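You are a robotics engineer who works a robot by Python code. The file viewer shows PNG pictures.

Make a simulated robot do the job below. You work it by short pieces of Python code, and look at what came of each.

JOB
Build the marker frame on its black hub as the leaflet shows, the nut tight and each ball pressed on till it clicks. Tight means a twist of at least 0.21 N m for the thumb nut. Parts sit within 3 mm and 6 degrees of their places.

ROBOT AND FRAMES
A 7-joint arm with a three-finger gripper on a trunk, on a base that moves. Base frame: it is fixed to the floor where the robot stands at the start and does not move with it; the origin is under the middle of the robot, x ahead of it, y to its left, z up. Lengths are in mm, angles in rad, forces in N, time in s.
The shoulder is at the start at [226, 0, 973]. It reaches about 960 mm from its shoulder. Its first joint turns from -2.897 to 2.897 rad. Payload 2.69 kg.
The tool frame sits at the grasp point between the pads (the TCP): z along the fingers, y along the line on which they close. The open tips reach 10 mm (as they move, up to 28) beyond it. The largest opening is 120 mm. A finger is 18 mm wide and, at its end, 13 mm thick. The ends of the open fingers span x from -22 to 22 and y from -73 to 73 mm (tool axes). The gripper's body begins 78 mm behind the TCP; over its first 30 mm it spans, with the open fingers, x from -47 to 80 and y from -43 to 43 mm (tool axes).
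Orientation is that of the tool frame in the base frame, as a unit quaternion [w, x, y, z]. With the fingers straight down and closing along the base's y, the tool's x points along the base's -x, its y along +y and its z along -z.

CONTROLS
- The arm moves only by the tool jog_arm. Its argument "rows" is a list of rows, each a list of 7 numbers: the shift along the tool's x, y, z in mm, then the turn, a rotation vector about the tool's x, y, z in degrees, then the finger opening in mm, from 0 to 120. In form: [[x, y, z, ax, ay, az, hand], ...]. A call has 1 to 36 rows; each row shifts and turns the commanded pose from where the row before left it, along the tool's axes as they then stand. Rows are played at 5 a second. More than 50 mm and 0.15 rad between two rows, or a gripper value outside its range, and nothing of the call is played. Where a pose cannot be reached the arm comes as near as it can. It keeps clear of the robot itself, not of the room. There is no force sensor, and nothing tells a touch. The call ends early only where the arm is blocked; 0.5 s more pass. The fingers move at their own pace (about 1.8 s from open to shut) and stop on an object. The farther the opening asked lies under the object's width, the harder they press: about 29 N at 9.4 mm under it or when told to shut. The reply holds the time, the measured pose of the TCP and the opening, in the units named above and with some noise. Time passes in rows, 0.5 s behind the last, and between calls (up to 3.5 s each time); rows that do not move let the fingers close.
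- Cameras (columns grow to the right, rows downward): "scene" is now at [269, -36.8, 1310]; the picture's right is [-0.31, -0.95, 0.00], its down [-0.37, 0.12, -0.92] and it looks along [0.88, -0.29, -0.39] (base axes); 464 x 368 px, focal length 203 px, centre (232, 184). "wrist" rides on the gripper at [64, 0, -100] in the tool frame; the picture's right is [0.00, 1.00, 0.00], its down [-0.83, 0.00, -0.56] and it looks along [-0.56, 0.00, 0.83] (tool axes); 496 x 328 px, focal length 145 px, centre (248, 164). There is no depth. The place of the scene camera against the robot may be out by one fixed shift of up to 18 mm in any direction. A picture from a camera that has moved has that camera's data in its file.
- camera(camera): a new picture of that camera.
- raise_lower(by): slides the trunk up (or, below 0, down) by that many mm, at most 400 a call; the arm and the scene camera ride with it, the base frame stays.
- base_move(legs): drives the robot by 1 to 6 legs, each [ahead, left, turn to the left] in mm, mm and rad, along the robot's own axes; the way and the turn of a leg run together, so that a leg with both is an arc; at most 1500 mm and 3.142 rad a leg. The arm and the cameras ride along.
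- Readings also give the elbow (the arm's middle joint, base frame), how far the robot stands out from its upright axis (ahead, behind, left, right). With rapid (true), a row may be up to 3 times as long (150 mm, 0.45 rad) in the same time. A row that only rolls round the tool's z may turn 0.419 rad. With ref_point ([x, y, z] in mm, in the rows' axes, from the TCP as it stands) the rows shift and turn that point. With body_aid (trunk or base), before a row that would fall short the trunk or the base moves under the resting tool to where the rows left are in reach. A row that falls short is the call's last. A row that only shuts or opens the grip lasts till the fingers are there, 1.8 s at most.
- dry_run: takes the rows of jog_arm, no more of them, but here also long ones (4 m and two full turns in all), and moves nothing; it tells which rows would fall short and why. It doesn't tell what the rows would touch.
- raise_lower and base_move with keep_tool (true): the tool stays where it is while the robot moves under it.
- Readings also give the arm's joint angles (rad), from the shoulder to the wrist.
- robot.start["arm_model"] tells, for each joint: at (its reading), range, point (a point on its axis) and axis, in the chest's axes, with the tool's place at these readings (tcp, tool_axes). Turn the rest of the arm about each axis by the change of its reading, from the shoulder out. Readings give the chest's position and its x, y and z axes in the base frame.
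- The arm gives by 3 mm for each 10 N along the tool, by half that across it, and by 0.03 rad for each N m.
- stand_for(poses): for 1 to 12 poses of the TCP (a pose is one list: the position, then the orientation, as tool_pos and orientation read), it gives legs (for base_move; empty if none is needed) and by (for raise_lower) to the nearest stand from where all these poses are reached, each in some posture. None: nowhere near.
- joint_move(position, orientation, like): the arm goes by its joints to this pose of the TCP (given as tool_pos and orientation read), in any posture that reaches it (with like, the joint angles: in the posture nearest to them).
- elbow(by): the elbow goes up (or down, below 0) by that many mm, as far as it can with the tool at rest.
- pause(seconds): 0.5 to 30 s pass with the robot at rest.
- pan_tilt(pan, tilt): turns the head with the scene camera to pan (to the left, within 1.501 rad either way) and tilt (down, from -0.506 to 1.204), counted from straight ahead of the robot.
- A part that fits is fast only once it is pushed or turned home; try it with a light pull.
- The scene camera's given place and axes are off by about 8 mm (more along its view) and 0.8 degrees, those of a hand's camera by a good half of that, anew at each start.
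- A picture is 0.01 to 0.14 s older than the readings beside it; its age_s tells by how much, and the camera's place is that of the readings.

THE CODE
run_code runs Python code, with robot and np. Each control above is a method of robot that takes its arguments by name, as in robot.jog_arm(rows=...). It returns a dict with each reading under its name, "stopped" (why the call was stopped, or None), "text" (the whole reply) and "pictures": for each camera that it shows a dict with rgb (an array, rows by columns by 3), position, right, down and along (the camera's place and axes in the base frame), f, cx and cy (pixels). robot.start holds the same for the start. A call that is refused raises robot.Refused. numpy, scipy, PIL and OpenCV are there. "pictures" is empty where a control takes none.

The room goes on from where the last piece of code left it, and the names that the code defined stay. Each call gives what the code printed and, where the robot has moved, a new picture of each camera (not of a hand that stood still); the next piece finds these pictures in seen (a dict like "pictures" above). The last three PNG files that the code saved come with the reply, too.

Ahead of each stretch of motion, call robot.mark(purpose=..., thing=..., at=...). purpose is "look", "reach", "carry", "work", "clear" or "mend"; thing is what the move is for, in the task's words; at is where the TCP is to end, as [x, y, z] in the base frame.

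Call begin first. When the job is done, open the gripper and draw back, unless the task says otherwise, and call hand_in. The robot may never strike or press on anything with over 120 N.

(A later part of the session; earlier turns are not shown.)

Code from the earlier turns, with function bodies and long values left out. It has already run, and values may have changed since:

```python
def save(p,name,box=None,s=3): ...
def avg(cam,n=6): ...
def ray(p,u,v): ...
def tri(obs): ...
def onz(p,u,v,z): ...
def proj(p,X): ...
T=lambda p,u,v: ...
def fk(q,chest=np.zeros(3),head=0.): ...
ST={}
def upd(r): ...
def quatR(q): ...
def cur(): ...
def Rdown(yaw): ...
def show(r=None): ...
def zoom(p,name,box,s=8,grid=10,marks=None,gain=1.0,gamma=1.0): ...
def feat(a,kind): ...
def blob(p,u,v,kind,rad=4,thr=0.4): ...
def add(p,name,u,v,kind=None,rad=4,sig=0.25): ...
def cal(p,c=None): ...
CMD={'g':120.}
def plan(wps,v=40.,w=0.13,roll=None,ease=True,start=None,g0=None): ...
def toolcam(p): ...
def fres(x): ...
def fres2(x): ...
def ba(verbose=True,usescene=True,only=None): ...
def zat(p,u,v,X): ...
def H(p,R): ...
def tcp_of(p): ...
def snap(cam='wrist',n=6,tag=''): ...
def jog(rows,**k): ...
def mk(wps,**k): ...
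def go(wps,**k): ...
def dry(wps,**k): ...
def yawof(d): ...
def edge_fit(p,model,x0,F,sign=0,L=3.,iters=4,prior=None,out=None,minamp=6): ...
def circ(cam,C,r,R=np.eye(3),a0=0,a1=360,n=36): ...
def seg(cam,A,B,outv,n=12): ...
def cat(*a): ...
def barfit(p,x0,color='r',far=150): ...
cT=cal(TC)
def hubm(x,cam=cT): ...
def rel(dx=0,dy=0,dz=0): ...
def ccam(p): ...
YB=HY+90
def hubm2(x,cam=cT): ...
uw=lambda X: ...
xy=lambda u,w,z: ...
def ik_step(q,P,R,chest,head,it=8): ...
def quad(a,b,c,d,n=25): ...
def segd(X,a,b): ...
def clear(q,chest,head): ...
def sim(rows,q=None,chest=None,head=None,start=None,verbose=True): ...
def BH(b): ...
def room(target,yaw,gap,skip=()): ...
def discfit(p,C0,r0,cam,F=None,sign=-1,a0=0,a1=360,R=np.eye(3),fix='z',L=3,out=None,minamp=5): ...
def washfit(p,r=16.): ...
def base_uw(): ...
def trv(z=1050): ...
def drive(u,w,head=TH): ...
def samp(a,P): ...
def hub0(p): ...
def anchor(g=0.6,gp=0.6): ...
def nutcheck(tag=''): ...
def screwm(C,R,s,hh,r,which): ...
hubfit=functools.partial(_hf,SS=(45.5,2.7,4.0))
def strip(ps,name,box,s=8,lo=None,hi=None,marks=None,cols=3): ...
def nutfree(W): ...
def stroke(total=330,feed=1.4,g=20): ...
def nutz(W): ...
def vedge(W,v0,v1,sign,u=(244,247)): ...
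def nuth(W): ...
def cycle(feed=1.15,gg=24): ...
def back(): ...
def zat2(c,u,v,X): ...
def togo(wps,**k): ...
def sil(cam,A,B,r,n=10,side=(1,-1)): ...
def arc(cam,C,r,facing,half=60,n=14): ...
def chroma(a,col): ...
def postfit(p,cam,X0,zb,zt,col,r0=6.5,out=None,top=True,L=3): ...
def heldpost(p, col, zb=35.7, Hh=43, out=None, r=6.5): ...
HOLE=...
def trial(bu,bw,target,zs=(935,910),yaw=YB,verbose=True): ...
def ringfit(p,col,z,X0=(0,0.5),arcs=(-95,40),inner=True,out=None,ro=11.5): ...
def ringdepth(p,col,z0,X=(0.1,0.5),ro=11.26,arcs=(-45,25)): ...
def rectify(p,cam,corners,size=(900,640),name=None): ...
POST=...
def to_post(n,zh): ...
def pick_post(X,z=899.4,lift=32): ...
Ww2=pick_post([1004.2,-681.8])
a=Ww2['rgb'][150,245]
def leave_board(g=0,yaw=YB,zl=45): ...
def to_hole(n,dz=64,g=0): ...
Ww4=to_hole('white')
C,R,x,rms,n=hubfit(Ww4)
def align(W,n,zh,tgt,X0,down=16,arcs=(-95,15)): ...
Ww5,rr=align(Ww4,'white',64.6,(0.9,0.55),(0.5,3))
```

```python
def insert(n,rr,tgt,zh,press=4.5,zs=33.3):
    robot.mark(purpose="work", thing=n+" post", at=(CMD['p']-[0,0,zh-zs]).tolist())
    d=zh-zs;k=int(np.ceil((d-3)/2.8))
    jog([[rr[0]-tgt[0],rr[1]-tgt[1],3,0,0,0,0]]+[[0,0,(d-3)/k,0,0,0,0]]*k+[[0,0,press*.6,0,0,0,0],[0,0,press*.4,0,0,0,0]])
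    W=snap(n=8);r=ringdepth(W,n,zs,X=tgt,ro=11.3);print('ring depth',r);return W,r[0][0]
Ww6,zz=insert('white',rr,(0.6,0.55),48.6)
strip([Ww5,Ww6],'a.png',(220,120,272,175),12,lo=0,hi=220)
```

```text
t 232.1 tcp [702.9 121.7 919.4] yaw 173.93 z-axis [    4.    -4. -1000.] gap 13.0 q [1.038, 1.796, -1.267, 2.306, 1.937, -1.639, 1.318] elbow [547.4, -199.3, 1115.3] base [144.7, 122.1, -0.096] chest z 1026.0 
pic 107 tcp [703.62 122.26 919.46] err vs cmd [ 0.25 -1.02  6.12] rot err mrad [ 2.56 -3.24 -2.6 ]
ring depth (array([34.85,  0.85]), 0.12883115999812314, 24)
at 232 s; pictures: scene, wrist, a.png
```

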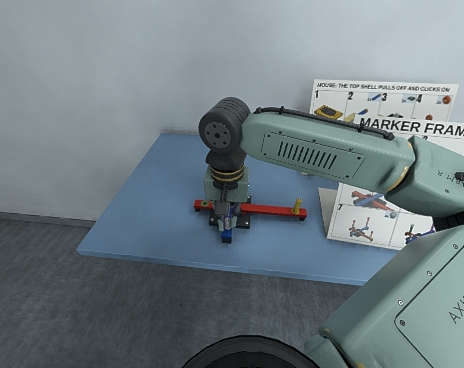

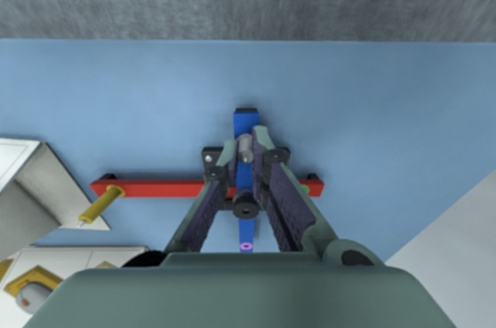

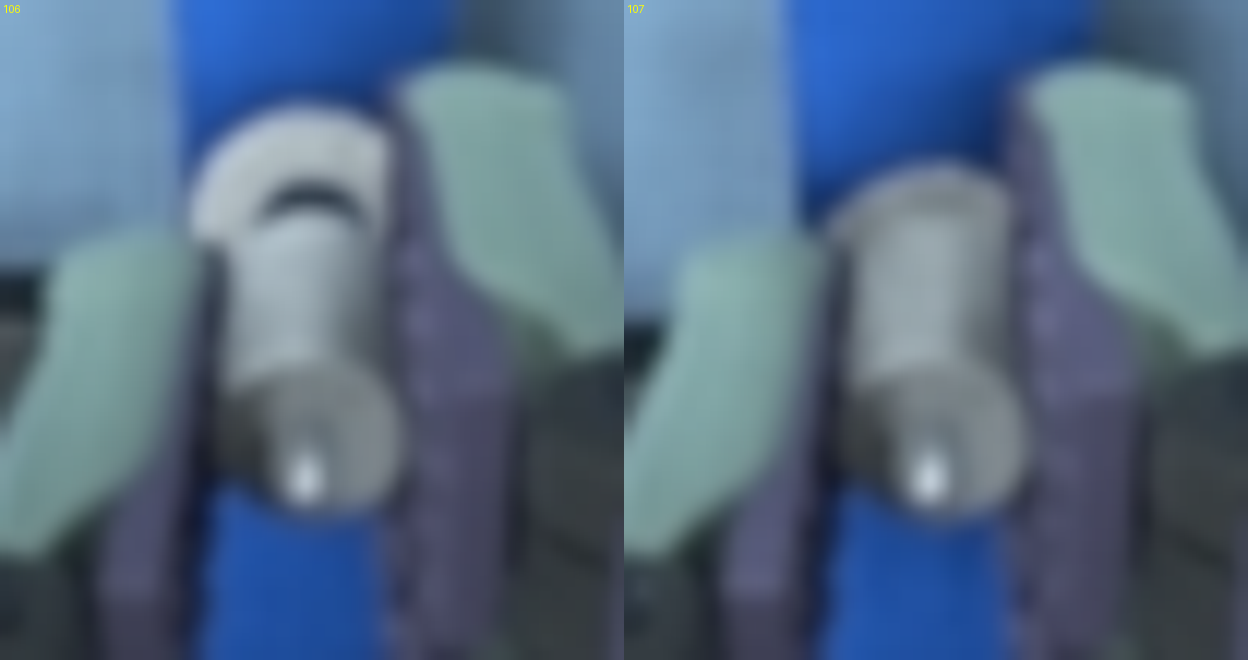

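```python
def release(n,back=4.5,up=62,g=32,gh=0):
    robot.mark(purpose="clear", thing=n, at=trv().tolist())
    jog([[0,0,-back,0,0,0,gh],[0,0,0,0,0,0,g]]);W=snap(n=6)
    p0=CMD['p'];T=trv();d=(T-p0)*[1,1,0];d/=np.linalg.norm(d);mid=(p0+T)/2;mid[2]=max(1035,min(1048,p0[2]+up+30))
    togo([(p0+[0,0,up*.5],YB,g),(p0+3*d+[0,0,up],YB,g),(mid,YB,g),(T,YB,g)],v=40)
    return W,snap('scene',n=8)
Ww7,Sw=release('white post',5,45)
strip([Ww7],'a.png',(210,115,282,190),8,lo=0,hi=220);zoom(Sw,'b.png',(200,160,330,250),8)
Wu1=to_post('purple',995)
c=ccam(Wu1);e=[];print(postfit(Wu1,c,POST['purple'],864,947,'purple',out=e),postfit(Wu1,c,POST['green'],864,927,'green',out=e));print('rack hole',discfit(Wu1,[997.7,-735,864],4,c,sign=1))
zoom(Wu1,'c.png',(200,90,350,175),8,gamma=.9,marks=e)
```

```text
t 233.0 tcp [702.9 121.9 918.6] yaw 173.93 z-axis [    2.    -4. -1000.] gap 31.8 q [1.04, 1.796, -1.265, 2.307, 1.937, -1.639, 1.319] elbow [546.3, -200.5, 1116.7] base [144.7, 122.1, -0.096] chest z 1026.1 
pic 108 tcp [702.96 122.08 918.33] err vs cmd [-0.4  -1.21 -0.02] rot err mrad [ 2.6  -2.69 -2.43]
sim: rows 7 clear 160 elbow leaf ikerr 0.0 q [ 1.01  2.01 -0.87  2.28  2.37 -1.74  1.51] elbow uw [ 550.14 -113.9  1199.39]
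t 234.9 tcp [ 618.6  170.8 1051.4] yaw 173.93 z-axis [   -0.    -2. -1000.] gap 31.8 q [1.007, 2.011, -0.867, 2.276, 2.365, -1.744, 1.508] elbow [536.2, -169.4, 1200.9] base [144.7, 122.1, -0.096] chest z 1026.1 
t 241.5 tcp [ 599.4 -621.3 1050.7] yaw 173.58 z-axis [   -4.     0. -1000.] gap 31.8 q [1.009, 2.007, -0.867, 2.274, 2.367, -1.744, 1.506] elbow [514.6, -964.1, 1197.6] base [127.1, -665.1, -0.107] chest z 1026.0 
base uw [ 194.81 -648.51    0.  ] cmd [ 599.4 -621.3 1050.7] cmd yaw 173.38
sim: rows 14 clear 41 fore wallB ikerr 0.0 q [ 0.57  1.81 -1.37  0.86  1.63 -1.88  0.32] elbow uw [ 729.02 -810.45 1119.38]
t 244.7 tcp [ 983.5 -842.6  995. ] yaw 174.27 z-axis [    0.     2. -1000.] gap 31.8 q [0.579, 1.833, -1.419, 0.867, 1.679, -1.854, 0.318] elbow [640.8, -881.7, 1125.3] base [127.1, -665.2, -0.107] chest z 1029.9 
pic 110 tcp [ 984.97 -840.77  993.81] err vs cmd [ 1.22  2.03 -1.19] rot err mrad [ 3.15  2.52 -1.54]
(array([ 983.65, -841.52,    7.18]), 0.06986312546108076, 34) (array([ 989.84, -788.13,    5.58]), 0.05185887129268127, 34)
rack hole (array([ 996.93, -734.86,    3.61]), 0.0896516761931178, 48)
at 245 s; pictures: scene, wrist, a.png, b.png, c.png
```

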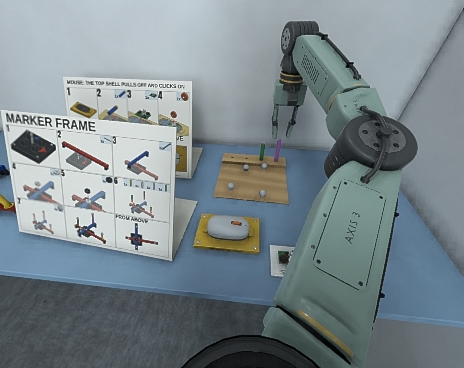

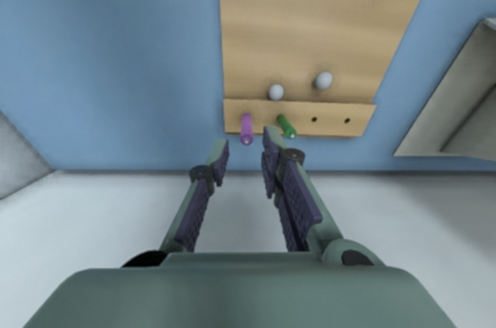

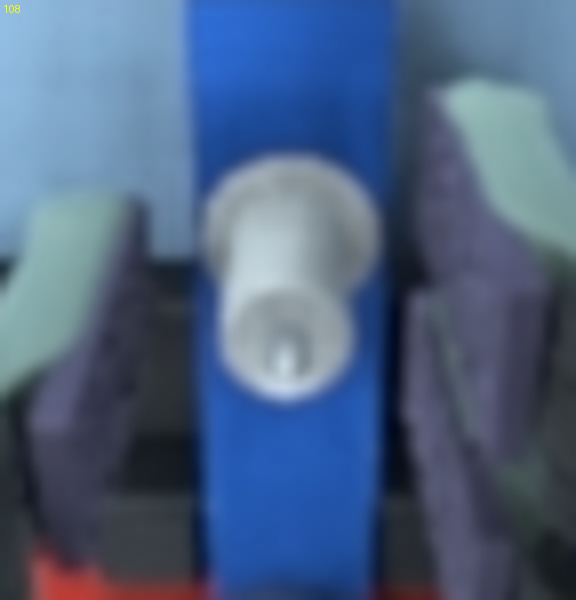

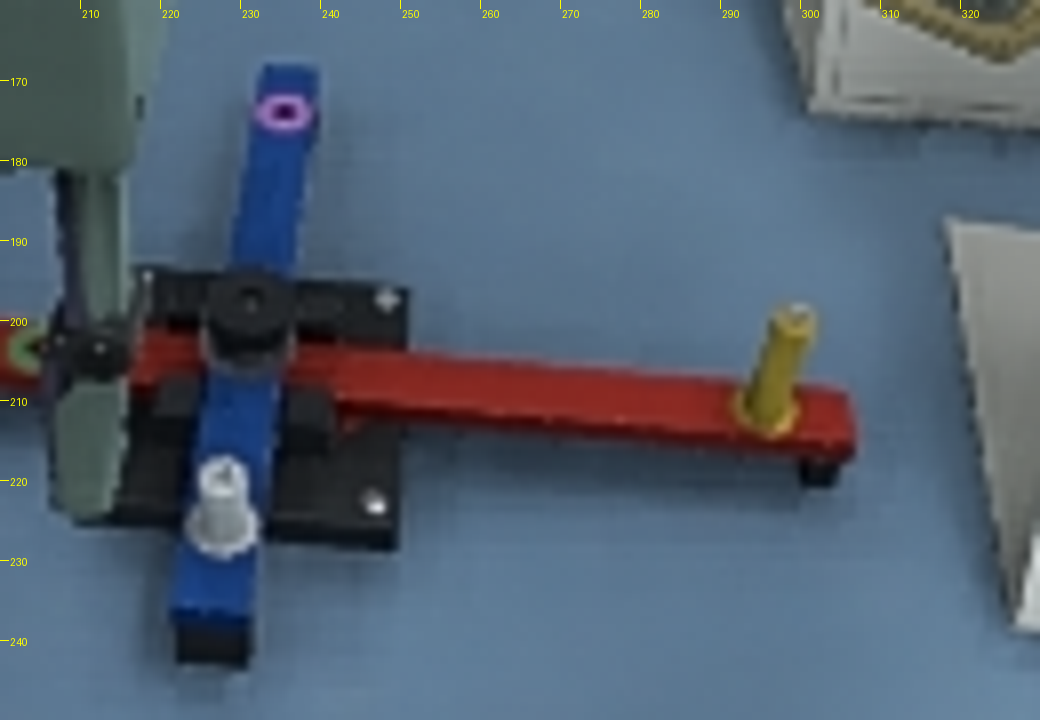

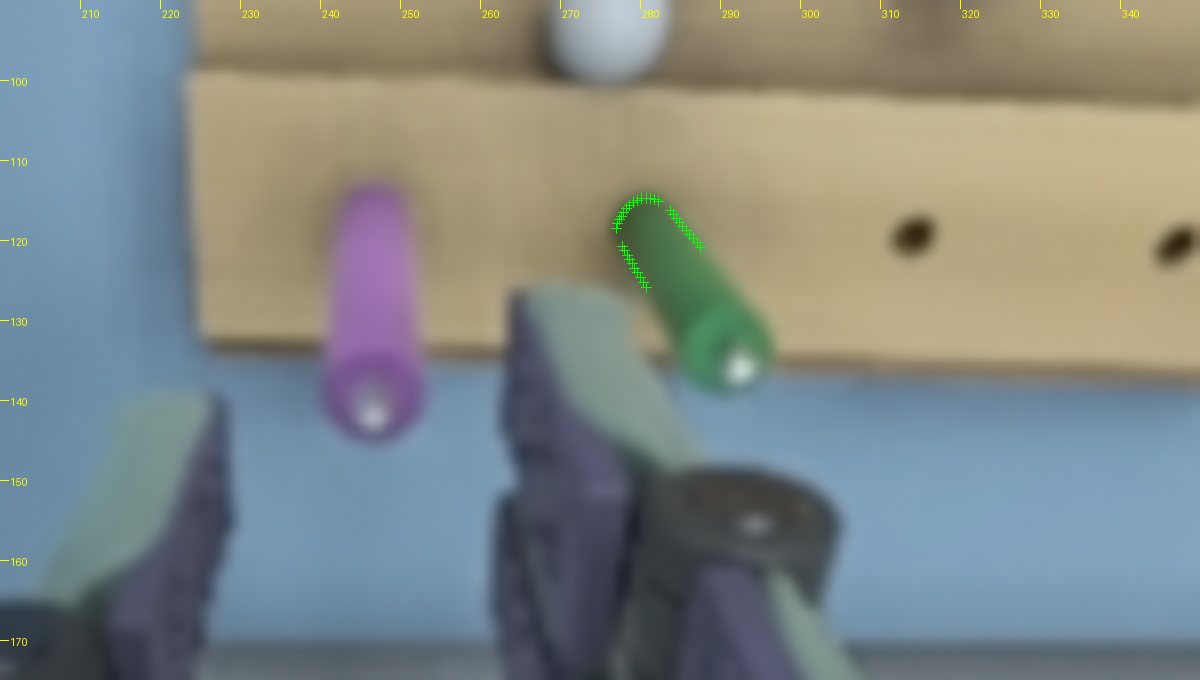

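```python
def pick_post(X,z=899.4,g=27):
    G=np.array([X[0],X[1],z])-Rdown(YB)[:,1]*0.5
    jog(mk([(G+[0,0,(CMD['p'][2]-z)*.72],YB,g),(G,YB,g)],v=22))
    return snap(n=4)
def grab_post(n,A):
    F=chroma(A['rgb'],n);print('chroma',F[155,245],heldpost(A,n,33.4))
    if F[155,245]>15:
        jog([[0,0,0,0,0,0,0]]);robot.mark(purpose="carry", thing=n+" post", at=(HOLE[n]+[0,0,34]).tolist())
        jog([[0,0,-a,0,0,0,0] for a in(3,6,10,12)]);B=snap(n=8)
        print('rack hole',discfit(B,onz(cT,246.3,133,66.7),4,cT,sign=1),heldpost(B,n,33.4))
        strip([A,B],'a.png',(215,120,277,240),7,lo=0,hi=220);return B
Wu2=pick_post([983.4,-841.5]);Wu3=grab_post('purple',Wu2)
```

```text
t 246.2 tcp [ 982.9 -842.1  898.7] yaw 174.27 z-axis [    2.    -0. -1000.] gap 27.0 q [0.654, 1.702, -1.466, 1.037, 1.632, -1.728, 0.391] elbow [631.7, -910.1, 1079.2] base [127.1, -665.2, -0.107] chest z 1025.4 
pic 111 tcp [ 984.66 -839.02  899.57] err vs cmd [1.31 2.98 0.17] rot err mrad [ 2.66 -1.37 -0.03]
chroma 53.569000679809655 (array([0.34, 1.62, 7.32]), 0.13236301763878927, 32)
t 247.2 tcp [ 983.  -841.9  898.7] yaw 174.27 z-axis [    2.    -0. -1000.] gap 12.8 q [0.654, 1.702, -1.466, 1.037, 1.632, -1.728, 0.391] elbow [631.7, -910.1, 1079.2] base [127.1, -665.2, -0.107] chest z 1025.4 
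t 248.4 tcp [ 983.7 -842.1  930.2] yaw 174.27 z-axis [    2.     2. -1000.] gap 12.8 q [0.635, 1.738, -1.435, 0.998, 1.642, -1.775, 0.377] elbow [634.8, -902.2, 1088.9] base [127.1, -665.2, -0.107] chest z 1025.4 
pic 112 tcp [ 983.96 -841.14  930.21] err vs cmd [ 0.61  0.86 -0.19] rot err mrad [ 2.55 -0.44 -0.18]
rack hole (array([-0.17,  0.22,  4.21]), 0.049029353831055535, 48) (array([-0.59, -0.4 ,  7.48]), 0.4500440362052217, 32)
at 248 s; pictures: scene, wrist, a.png
```

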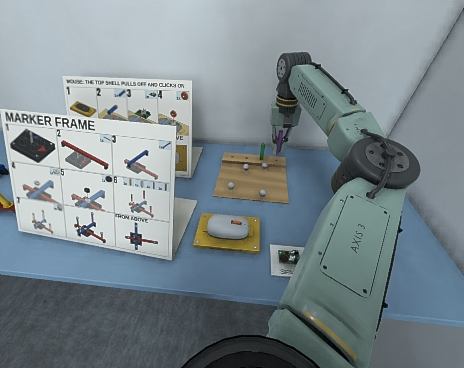

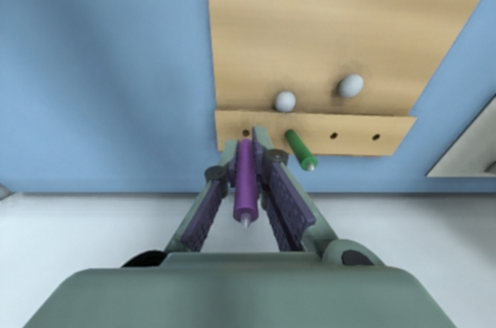

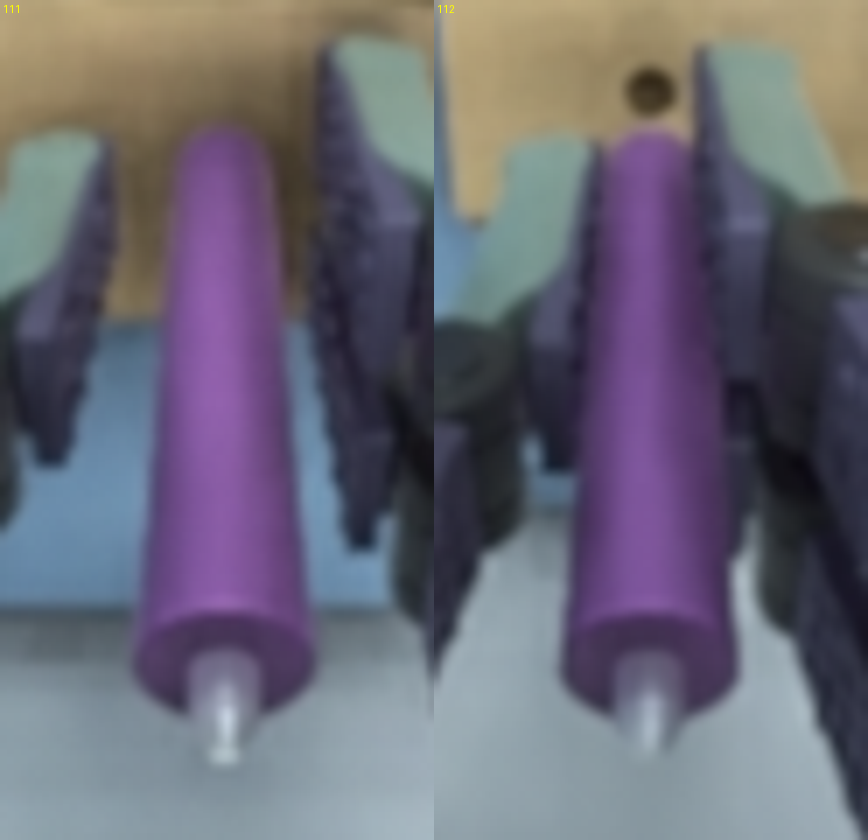

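```python
leave_board()
Wu4=to_hole('purple')
zh=CMD['p'][2]-884.6
r=ringfit(Wu4,'purple',zh,(0,1.5),arcs=(-95,15),inner=False,ro=11.3)[0];print(r)
zoom(Wu4,'b.png',(205,105,285,185),10,gamma=.9,grid=5,marks=circ(cT,np.array([r[0][0],r[0][1],zh]),11.3)[0])
```

```text
sim: rows 14 clear 44 fore wallB ikerr 0.0 q [ 0.99  2.02 -0.88  2.27  2.36 -1.74  1.5 ] elbow uw [ 612.67 -899.   1200.61]
t 251.7 tcp [ 600.6 -615.5 1050.6] yaw 174.27 z-axis [    2.    -0. -1000.] gap 12.8 q [0.972, 1.997, -0.873, 2.269, 2.351, -1.754, 1.525] elbow [527.6, -957.9, 1196.3] base [127.1, -665.2, -0.107] chest z 1025.0 
t 258.3 tcp [ 621.8  170.9 1050.3] yaw 174.04 z-axis [    0.     0. -1000.] gap 12.8 q [0.972, 1.997, -0.874, 2.267, 2.351, -1.754, 1.524] elbow [544.2, -168.1, 1195.9] base [143.9, 123.8, -0.109] chest z 1025.6 
base uw [130.41 137.94   0.  ] cmd [ 621.8  170.9 1050.3] cmd yaw 174.07
sim: rows 10 clear 88 fore leaf ikerr 0.0 q [ 0.71  1.8  -1.39  1.59  1.81 -1.74  0.91] elbow uw [ 642.87  -65.43 1113.93]
t 260.6 tcp [901.  102.4 947.7] yaw 174.04 z-axis [    0.     0. -1000.] gap 12.8 q [0.709, 1.798, -1.388, 1.593, 1.806, -1.744, 0.922] elbow [633.5, -130.7, 1117.3] base [143.9, 124.0, -0.109] chest z 1026.9 
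pic 113 tcp [901.45 102.59 949.3 ] err vs cmd [0.18 1.16 0.95] rot err mrad [ 1.34  1.4  -3.55]
(array([-0.89, -0.89, 11.3 ]), 0.11150956314525573, 30)
at 261 s; pictures: scene, wrist, b.png
```

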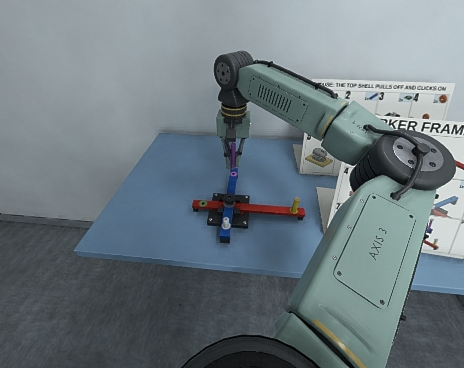

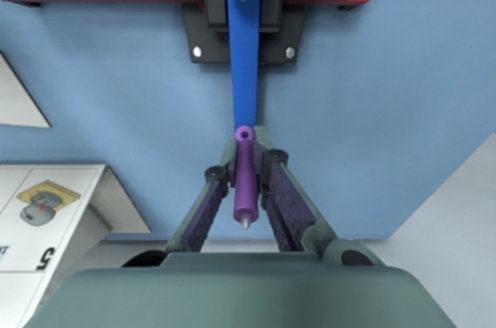

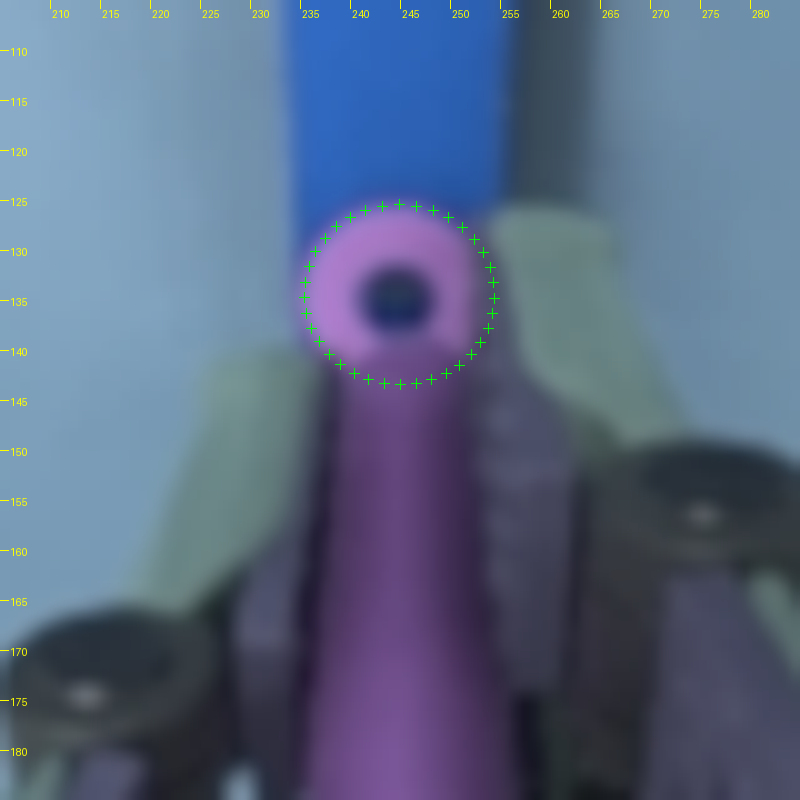

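```python
tgt=(0.1,0.45)
Wu5,rr=align(Wu4,'purple',zh,tgt,(-1,-1),down=15.5)
if np.hypot(rr[0]-tgt[0],rr[1]-tgt[1])<1.3:
    Wu6,zz=insert('purple',rr,tgt,zh-15.5,press=3.5,zs=33.6)
    strip([Wu5,Wu6],'a.png',(220,120,272,175),12,lo=0,hi=220)
```

```text
ring (array([-0.89, -0.89, 11.3 ]), 0.11151039129512408, 30)
t 261.6 tcp [901.2 100.3 931.9] yaw 174.04 z-axis [    0.     0. -1000.] gap 12.8 q [0.717, 1.773, -1.403, 1.611, 1.784, -1.726, 0.925] elbow [633.5, -133.3, 1103.2] base [143.9, 124.0, -0.109] chest z 1026.9 
pic 114 tcp [901.16 100.34 932.26] err vs cmd [-0.96  0.35 -0.59] rot err mrad [ 2.54  0.37 -2.97]
ring now (array([-1.16,  1.38, 11.3 ]), 0.19418212393480358, 30)
at 262 s; pictures: scene, wrist, a.png
```

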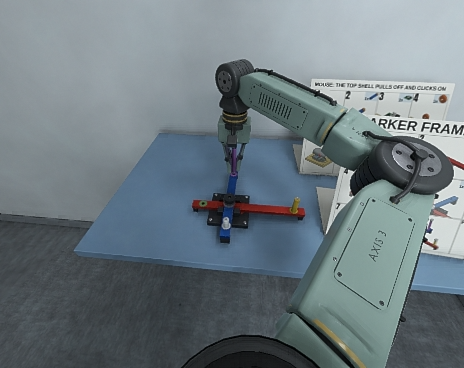

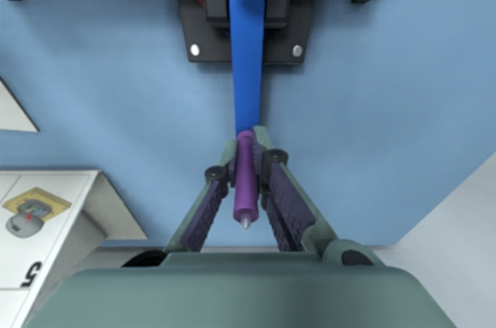

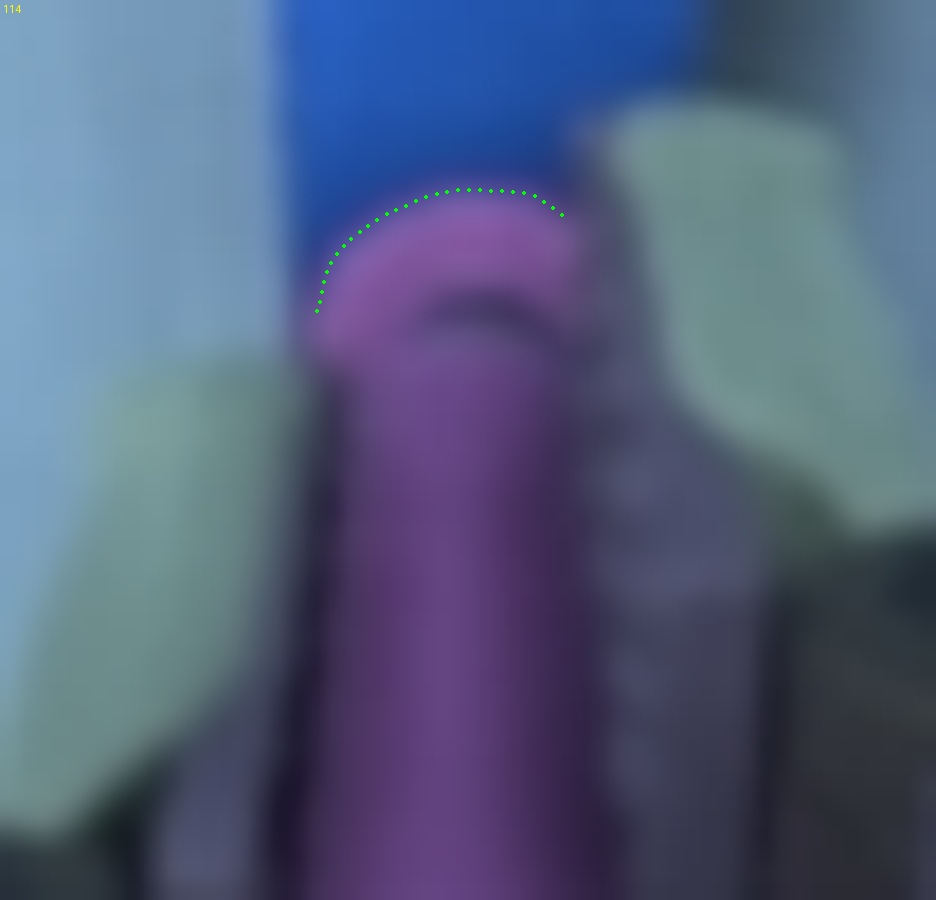

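```python
jog([[-0.95,0.85,2,0,0,0,0],[0,0,1,0,0,0,0]])
Wu6=snap(n=10);zh2=(ST['tool_pos'][2]+Wu6['tcp'][2]+CMD['p'][2])/3-884.6;e=[];rr=ringfit(Wu6,'purple',zh2,tgt,arcs=(-65,28),inner=False,out=e,ro=11.3)[0][0];print(zh2,rr)
if np.hypot(rr[0]-tgt[0],rr[1]-tgt[1])<0.9:
    Wu7,zz=insert('purple',rr,tgt,zh2,press=3.5,zs=33.6)
    strip([Wu6,Wu7],'a.png',(220,120,272,175),12,lo=0,hi=180)
```

```text
t 262.4 tcp [901.7 101.  930.4] yaw 174.04 z-axis [    0.     0. -1000.] gap 12.8 q [0.714, 1.77, -1.407, 1.609, 1.778, -1.724, 0.925] elbow [635.3, -136.0, 1104.6] base [143.9, 124.0, -0.109] chest z 1026.9 
pic 115 tcp [903.21 100.58 930.  ] err vs cmd [ 0.06 -0.16  0.15] rot err mrad [ 1.57 -0.2  -3.92]
45.48418550708982 [ 0.1   0.34 11.3 ]
t 263.9 tcp [902.6 100.7 919.8] yaw 174.04 z-axis [    2.    -0. -1000.] gap 12.8 q [0.717, 1.768, -1.428, 1.62, 1.777, -1.7, 0.925] elbow [633.1, -136.1, 1100.6] base [143.9, 124.0, -0.109] chest z 1025.3 
pic 116 tcp [901.94 101.67 919.54] err vs cmd [-1.2   1.04  5.08] rot err mrad [ 2.41 -2.42 -2.34]
ring depth (array([34.93, -0.12]), 0.11877189479660911, 24)
at 264 s; pictures: scene, wrist, a.png
```

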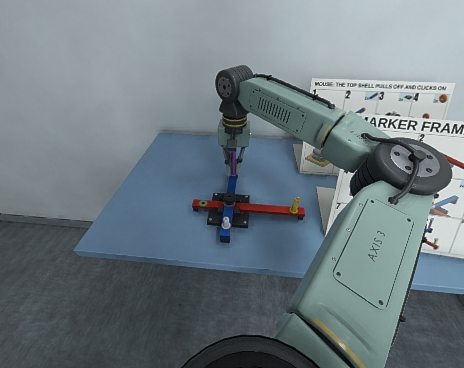

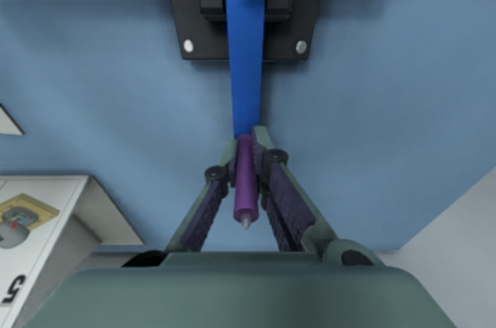

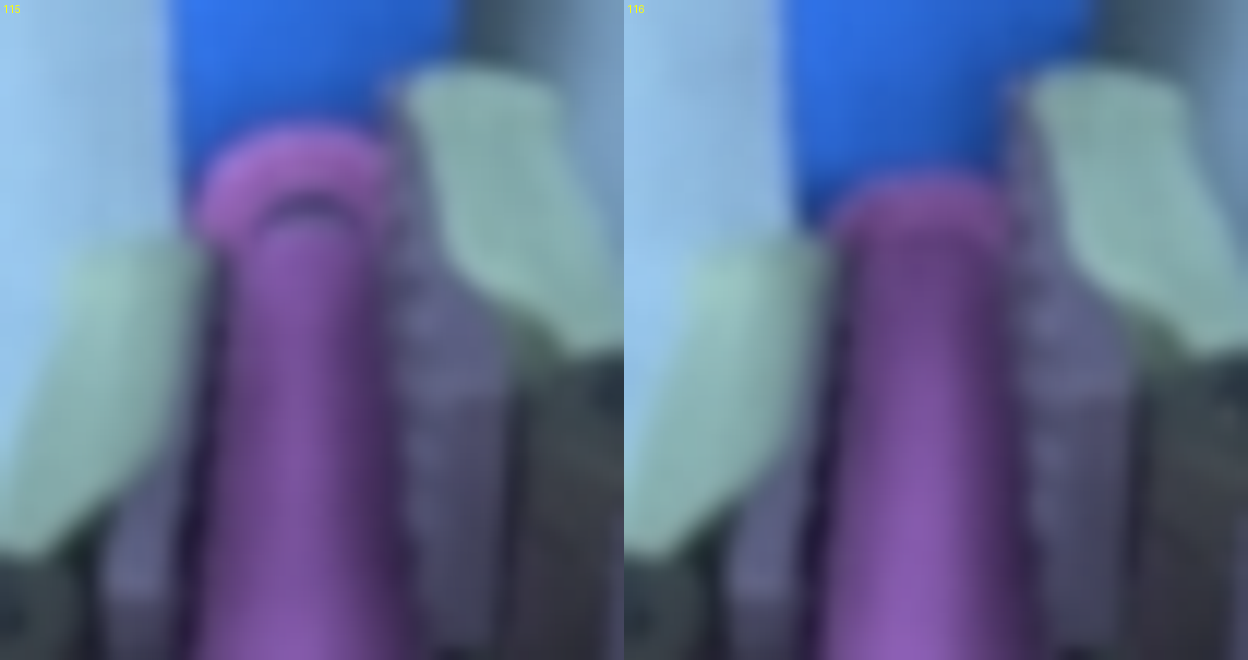

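```python
Wu8,Su=release('purple post',4.5,98)
strip([Wu8],'a.png',(210,115,282,240),6,lo=0,hi=220);zoom(Su,'b.png',(200,140,330,250),8)
POST['green'][:2]=[990.7,-788.2]
Wg1=to_post('green',975)
c=ccam(Wg1);e=[];print(postfit(Wg1,c,POST['green'],864,927,'green',out=e));print('rack holes',discfit(Wg1,[997.7,-735,864],4,c,sign=1),discfit(Wg1,[983.7,-841.3,864],4,c,sign=1))
zoom(Wg1,'c.png',(180,90,330,175),8,gamma=.9,marks=e)
```

```text
t 264.8 tcp [902.5 100.7 919.7] yaw 174.04 z-axis [    2.    -0. -1000.] gap 31.5 q [0.719, 1.768, -1.426, 1.621, 1.775, -1.7, 0.927] elbow [633.1, -136.1, 1100.6] base [143.9, 124.0, -0.109] chest z 1025.1 
pic 117 tcp [901.84 101.69 919.54] err vs cmd [-1.3   1.06  0.57] rot err mrad [ 2.58 -2.39 -2.35]
sim: rows 12 clear 84 fore leaf ikerr 0.0 q [ 0.97  2.   -0.87  2.27  2.36 -1.75  1.53] elbow uw [ 556.68 -112.27 1196.37]
t 267.6 tcp [ 617.4  173.2 1050.5] yaw 173.93 z-axis [    6.    -0. -1000.] gap 31.5 q [0.972, 1.993, -0.862, 2.281, 2.353, -1.754, 1.539] elbow [543.6, -171.1, 1194.5] base [143.9, 124.0, -0.109] chest z 1026.4 
t 274.1 tcp [ 602.6 -619.7 1050.2] yaw 173.93 z-axis [    4.     2. -1000.] gap 31.5 q [0.969, 1.993, -0.866, 2.278, 2.354, -1.754, 1.538] elbow [529.4, -966.1, 1191.4] base [128.8, -669.2, -0.111] chest z 1026.7 
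base uw [ 196.92 -652.41    0.  ] cmd [ 602.6  -619.7  1050.25] cmd yaw 173.90
sim: rows 13 clear 40 fore wallB ikerr 0.0 q [ 0.54  1.79 -1.38  0.99  1.65 -1.85  0.47] elbow uw [ 742.22 -807.31 1110.13]
t 277.2 tcp [ 990.5 -790.5  974. ] yaw 173.93 z-axis [   -6.     0. -1000.] gap 31.5 q [0.543, 1.803, -1.417, 0.979, 1.684, -1.829, 0.466] elbow [653.3, -882.5, 1110.8] base [128.9, -669.2, -0.111] chest z 1027.1 
pic 119 tcp [ 990.25 -788.52  974.13] err vs cmd [-0.35  0.83 -0.37] rot err mrad [ 2.11 -0.61 -2.53]
(array([ 991.24, -787.6 ,    5.95]), 0.0484576648937016, 34)
rack holes (array([ 998.14, -733.48,    3.94]), 0.06332097215348223, 48) (array([ 984.14, -840.56,    3.94]), 0.07128327094058307, 48)
at 277 s; pictures: scene, wrist, a.png, b.png, c.png
```

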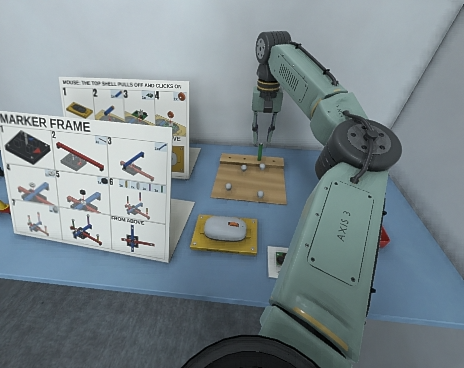

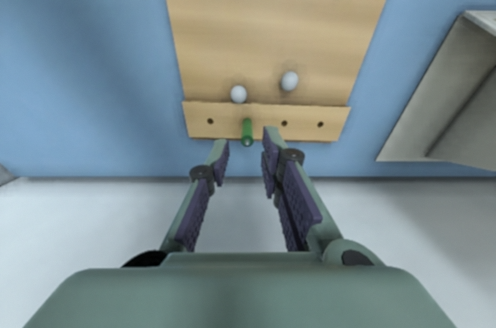

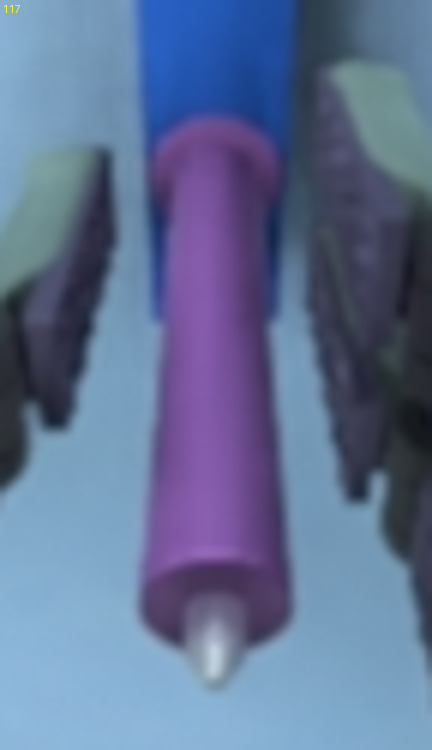

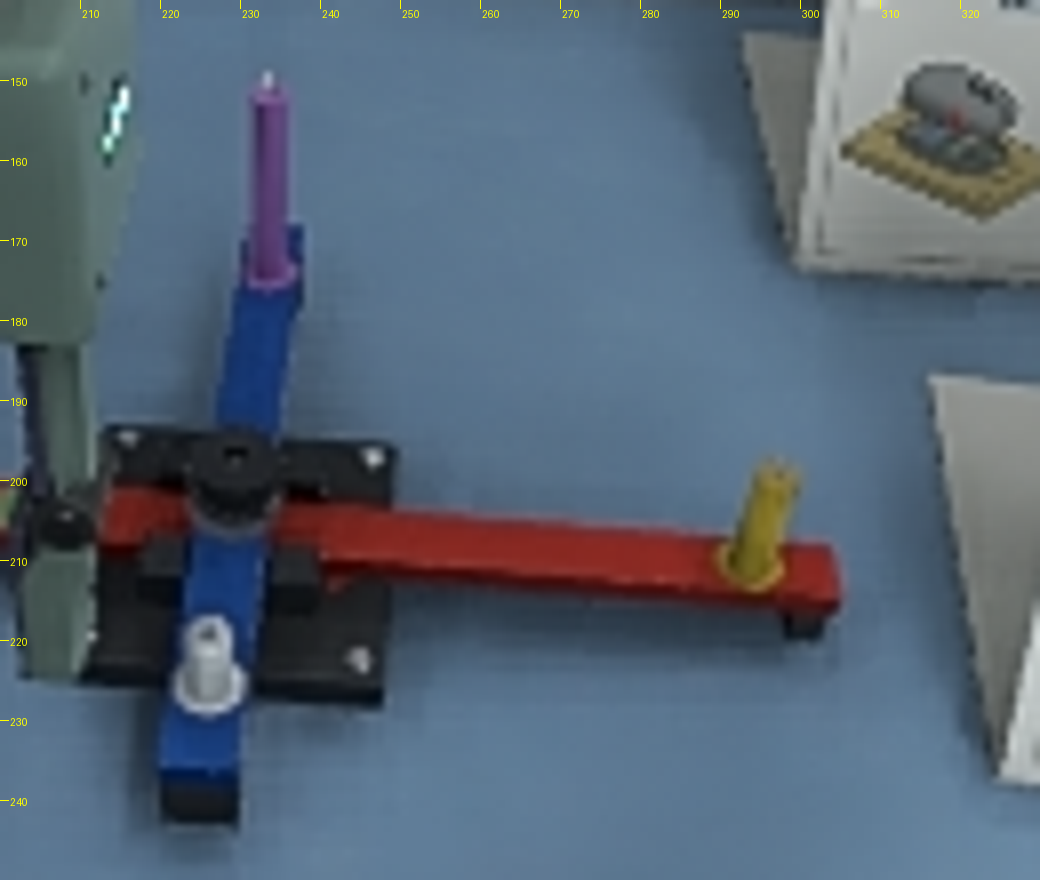

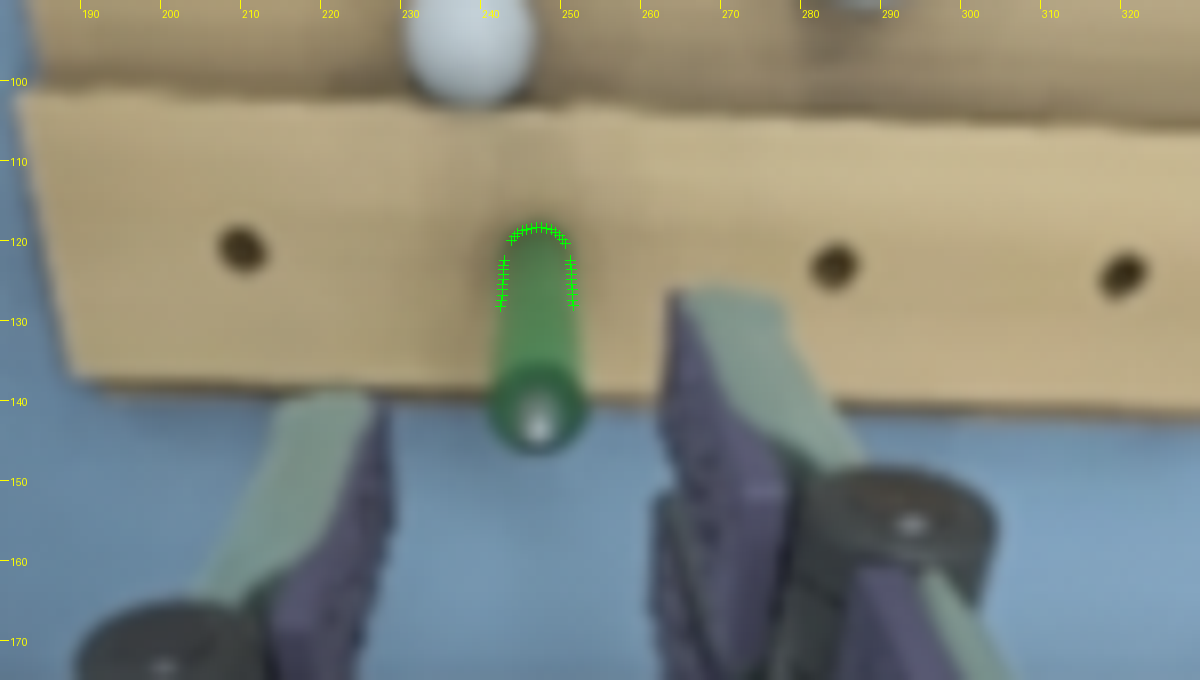

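```python
Wg2=pick_post([991.0,-787.3]);Wg3=grab_post('green',Wg2)
```

```text
t 278.6 tcp [ 990.2 -787.6  897.7] yaw 173.93 z-axis [   -6.     0. -1000.] gap 26.4 q [0.585, 1.71, -1.485, 1.089, 1.656, -1.714, 0.513] elbow [652.3, -893.8, 1080.2] base [128.9, -669.2, -0.111] chest z 1026.4 
pic 120 tcp [ 991.21 -786.15  897.93] err vs cmd [ 0.27  1.65 -1.47] rot err mrad [ 2.73  3.78 -3.67]
chroma 70.77922077922078 (array([ 0.82, -1.04,  5.86]), 0.08808066157165358, 32)
t 279.6 tcp [ 989.2 -788.5  900.9] yaw 174.15 z-axis [    2.     2. -1000.] gap 13.2 q [0.588, 1.712, -1.482, 1.094, 1.655, -1.712, 0.51] elbow [648.4, -900.0, 1080.5] base [128.9, -669.2, -0.111] chest z 1026.4 
t 281.0 tcp [ 991.2 -787.9  929.7] yaw 174.16 z-axis [    0.     2. -1000.] gap 13.2 q [0.572, 1.747, -1.45, 1.058, 1.667, -1.761, 0.496] elbow [653.2, -889.8, 1088.1] base [128.9, -669.2, -0.111] chest z 1026.4 
pic 121 tcp [ 991.25 -787.96  930.12] err vs cmd [ 0.31 -0.17 -0.28] rot err mrad [-0.32 -0.31  0.77]
rack hole (array([ 0.07, -0.42,  4.1 ]), 0.06682484556100315, 48) (array([0.72, 0.39, 6.23]), 0.05996051776789055, 32)
at 281 s; pictures: scene, wrist, a.png
```

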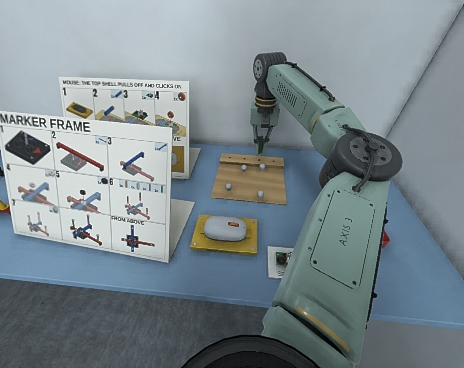

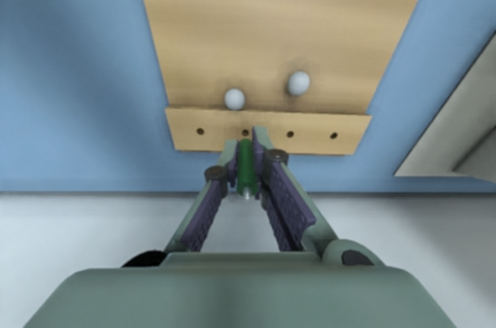

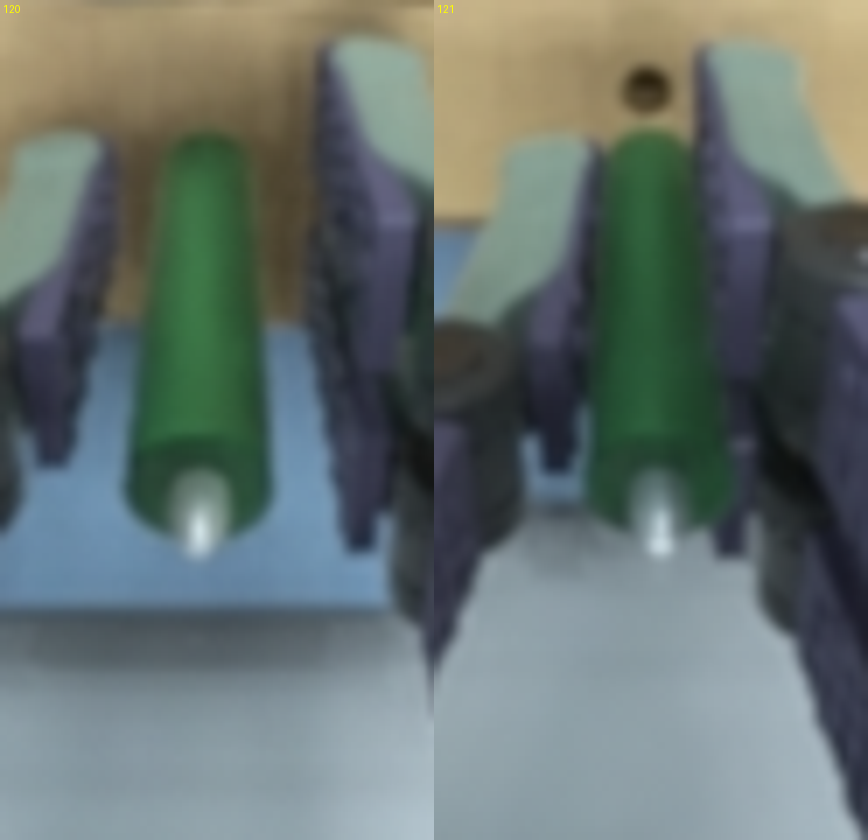

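```python
leave_board()
Wg4=to_hole('green')
zh=(ST['tool_pos'][2]+Wg4['tcp'][2]+CMD['p'][2])/3-874.7
r=ringfit(Wg4,'green',zh,(0,1),arcs=(-95,15),inner=False,ro=11.3)[0];print(zh,r)
zoom(Wg4,'b.png',(205,105,285,185),10,gamma=.9,grid=5,marks=circ(cT,np.array([r[0][0],r[0][1],zh]),11.3)[0])
```

```text
sim: rows 13 clear 42 fore wallB ikerr 0.0 q [ 0.97  2.   -0.87  2.27  2.36 -1.75  1.53] elbow uw [ 622.2  -903.18 1198.34]
t 284.1 tcp [ 602.  -620.2 1048. ] yaw 174.15 z-axis [    2.     2. -1000.] gap 13.2 q [0.977, 2.0, -0.867, 2.279, 2.358, -1.747, 1.527] elbow [527.3, -963.3, 1197.1] base [128.9, -669.2, -0.111] chest z 1025.8 
t 290.6 tcp [ 622.   173.6 1048.3] yaw 174.04 z-axis [   -2.     0. -1000.] gap 13.2 q [0.976, 2.0, -0.867, 2.279, 2.358, -1.747, 1.527] elbow [543.5, -168.5, 1196.5] base [150.5, 128.2, -0.113] chest z 1025.8 
base uw [136.52 142.99   0.  ] cmd [ 622.   173.6 1049. ] cmd yaw 174.01
sim: rows 7 clear 116 elbow leaf ikerr 0.0 q [ 0.75  1.89 -1.36  2.01  1.94 -1.62  1.3 ] elbow uw [ 632.99  -69.25 1144.15]
t 292.4 tcp [784.7 188.7 938.8] yaw 174.16 z-axis [    0.     0. -1000.] gap 13.2 q [0.744, 1.881, -1.358, 2.012, 1.941, -1.621, 1.302] elbow [622.8, -134.7, 1141.7] base [150.4, 128.3, -0.113] chest z 1026.1 
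pic 122 tcp [785.18 189.66 939.  ] err vs cmd [0.37 1.36 0.1 ] rot err mrad [ 2.02 -1.74 -2.94]
64.20027980071757 (array([-0.61, -0.47, 11.3 ]), 0.13031820231563074, 30)
at 292 s; pictures: scene, wrist, b.png
```

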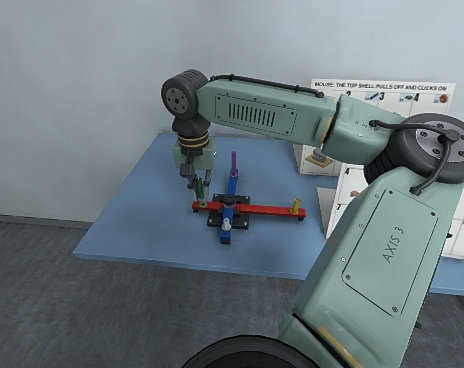

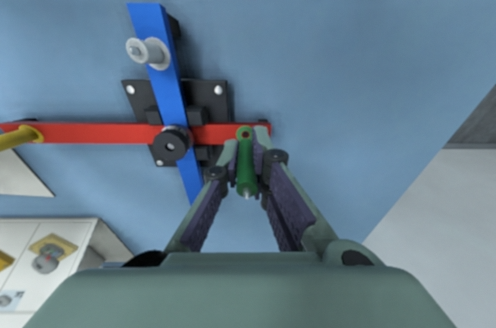

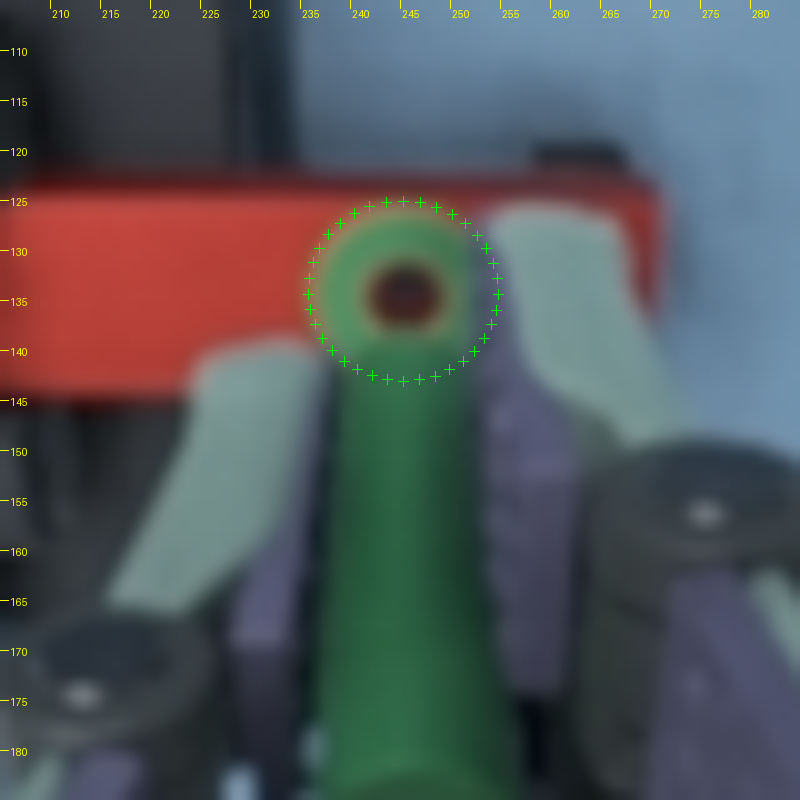

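```python
tgt=(0.2,0.35)
Wg5,rr=align(Wg4,'green',zh,tgt,(-.6,-.5),down=18)
zh2=(ST['tool_pos'][2]+Wg5['tcp'][2]+CMD['p'][2])/3-874.7;rr=ringfit(Wg5,'green',zh2,tgt,arcs=(-65,28),inner=False,ro=11.3)[0][0];print(zh2,rr)
if np.hypot(rr[0]-tgt[0],rr[1]-tgt[1])<0.9:
    Wg6,zz=insert('green',rr,tgt,zh2,press=3.5,zs=33.6)
    strip([Wg5,Wg6],'a.png',(220,120,272,175),12,lo=0,hi=180)
```

```text
ring (array([-0.61, -0.47, 11.3 ]), 0.13032019218207316, 30)
t 293.4 tcp [784.8 188.2 920.6] yaw 174.16 z-axis [    0.     0. -1000.] gap 13.2 q [0.745, 1.857, -1.388, 2.03, 1.908, -1.602, 1.306] elbow [621.4, -136.0, 1134.2] base [150.4, 128.3, -0.113] chest z 1026.1 
pic 123 tcp [786.6  188.01 920.3 ] err vs cmd [ 1.08  0.6  -0.6 ] rot err mrad [ 1.16 -0.08 -3.89]
ring now (array([-0.07,  0.78, 11.3 ]), 0.08823248646129803, 30)
45.89921435082465 [ 0.04  0.79 11.3 ]
t 295.0 tcp [784.4 189.  908.5] yaw 174.04 z-axis [    2.    -0. -1000.] gap 13.2 q [0.742, 1.84, -1.41, 2.04, 1.88, -1.587, 1.314] elbow [625.8, -137.3, 1128.5] base [150.4, 128.3, -0.113] chest z 1024.3 
pic 124 tcp [786.15 188.68 908.41] err vs cmd [0.42 0.85 3.31] rot err mrad [ 2.28 -3.5  -3.05]
ring depth (array([35.57,  0.14]), 0.18240588258145565, 24)
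at 295 s; pictures: scene, wrist, a.png
```

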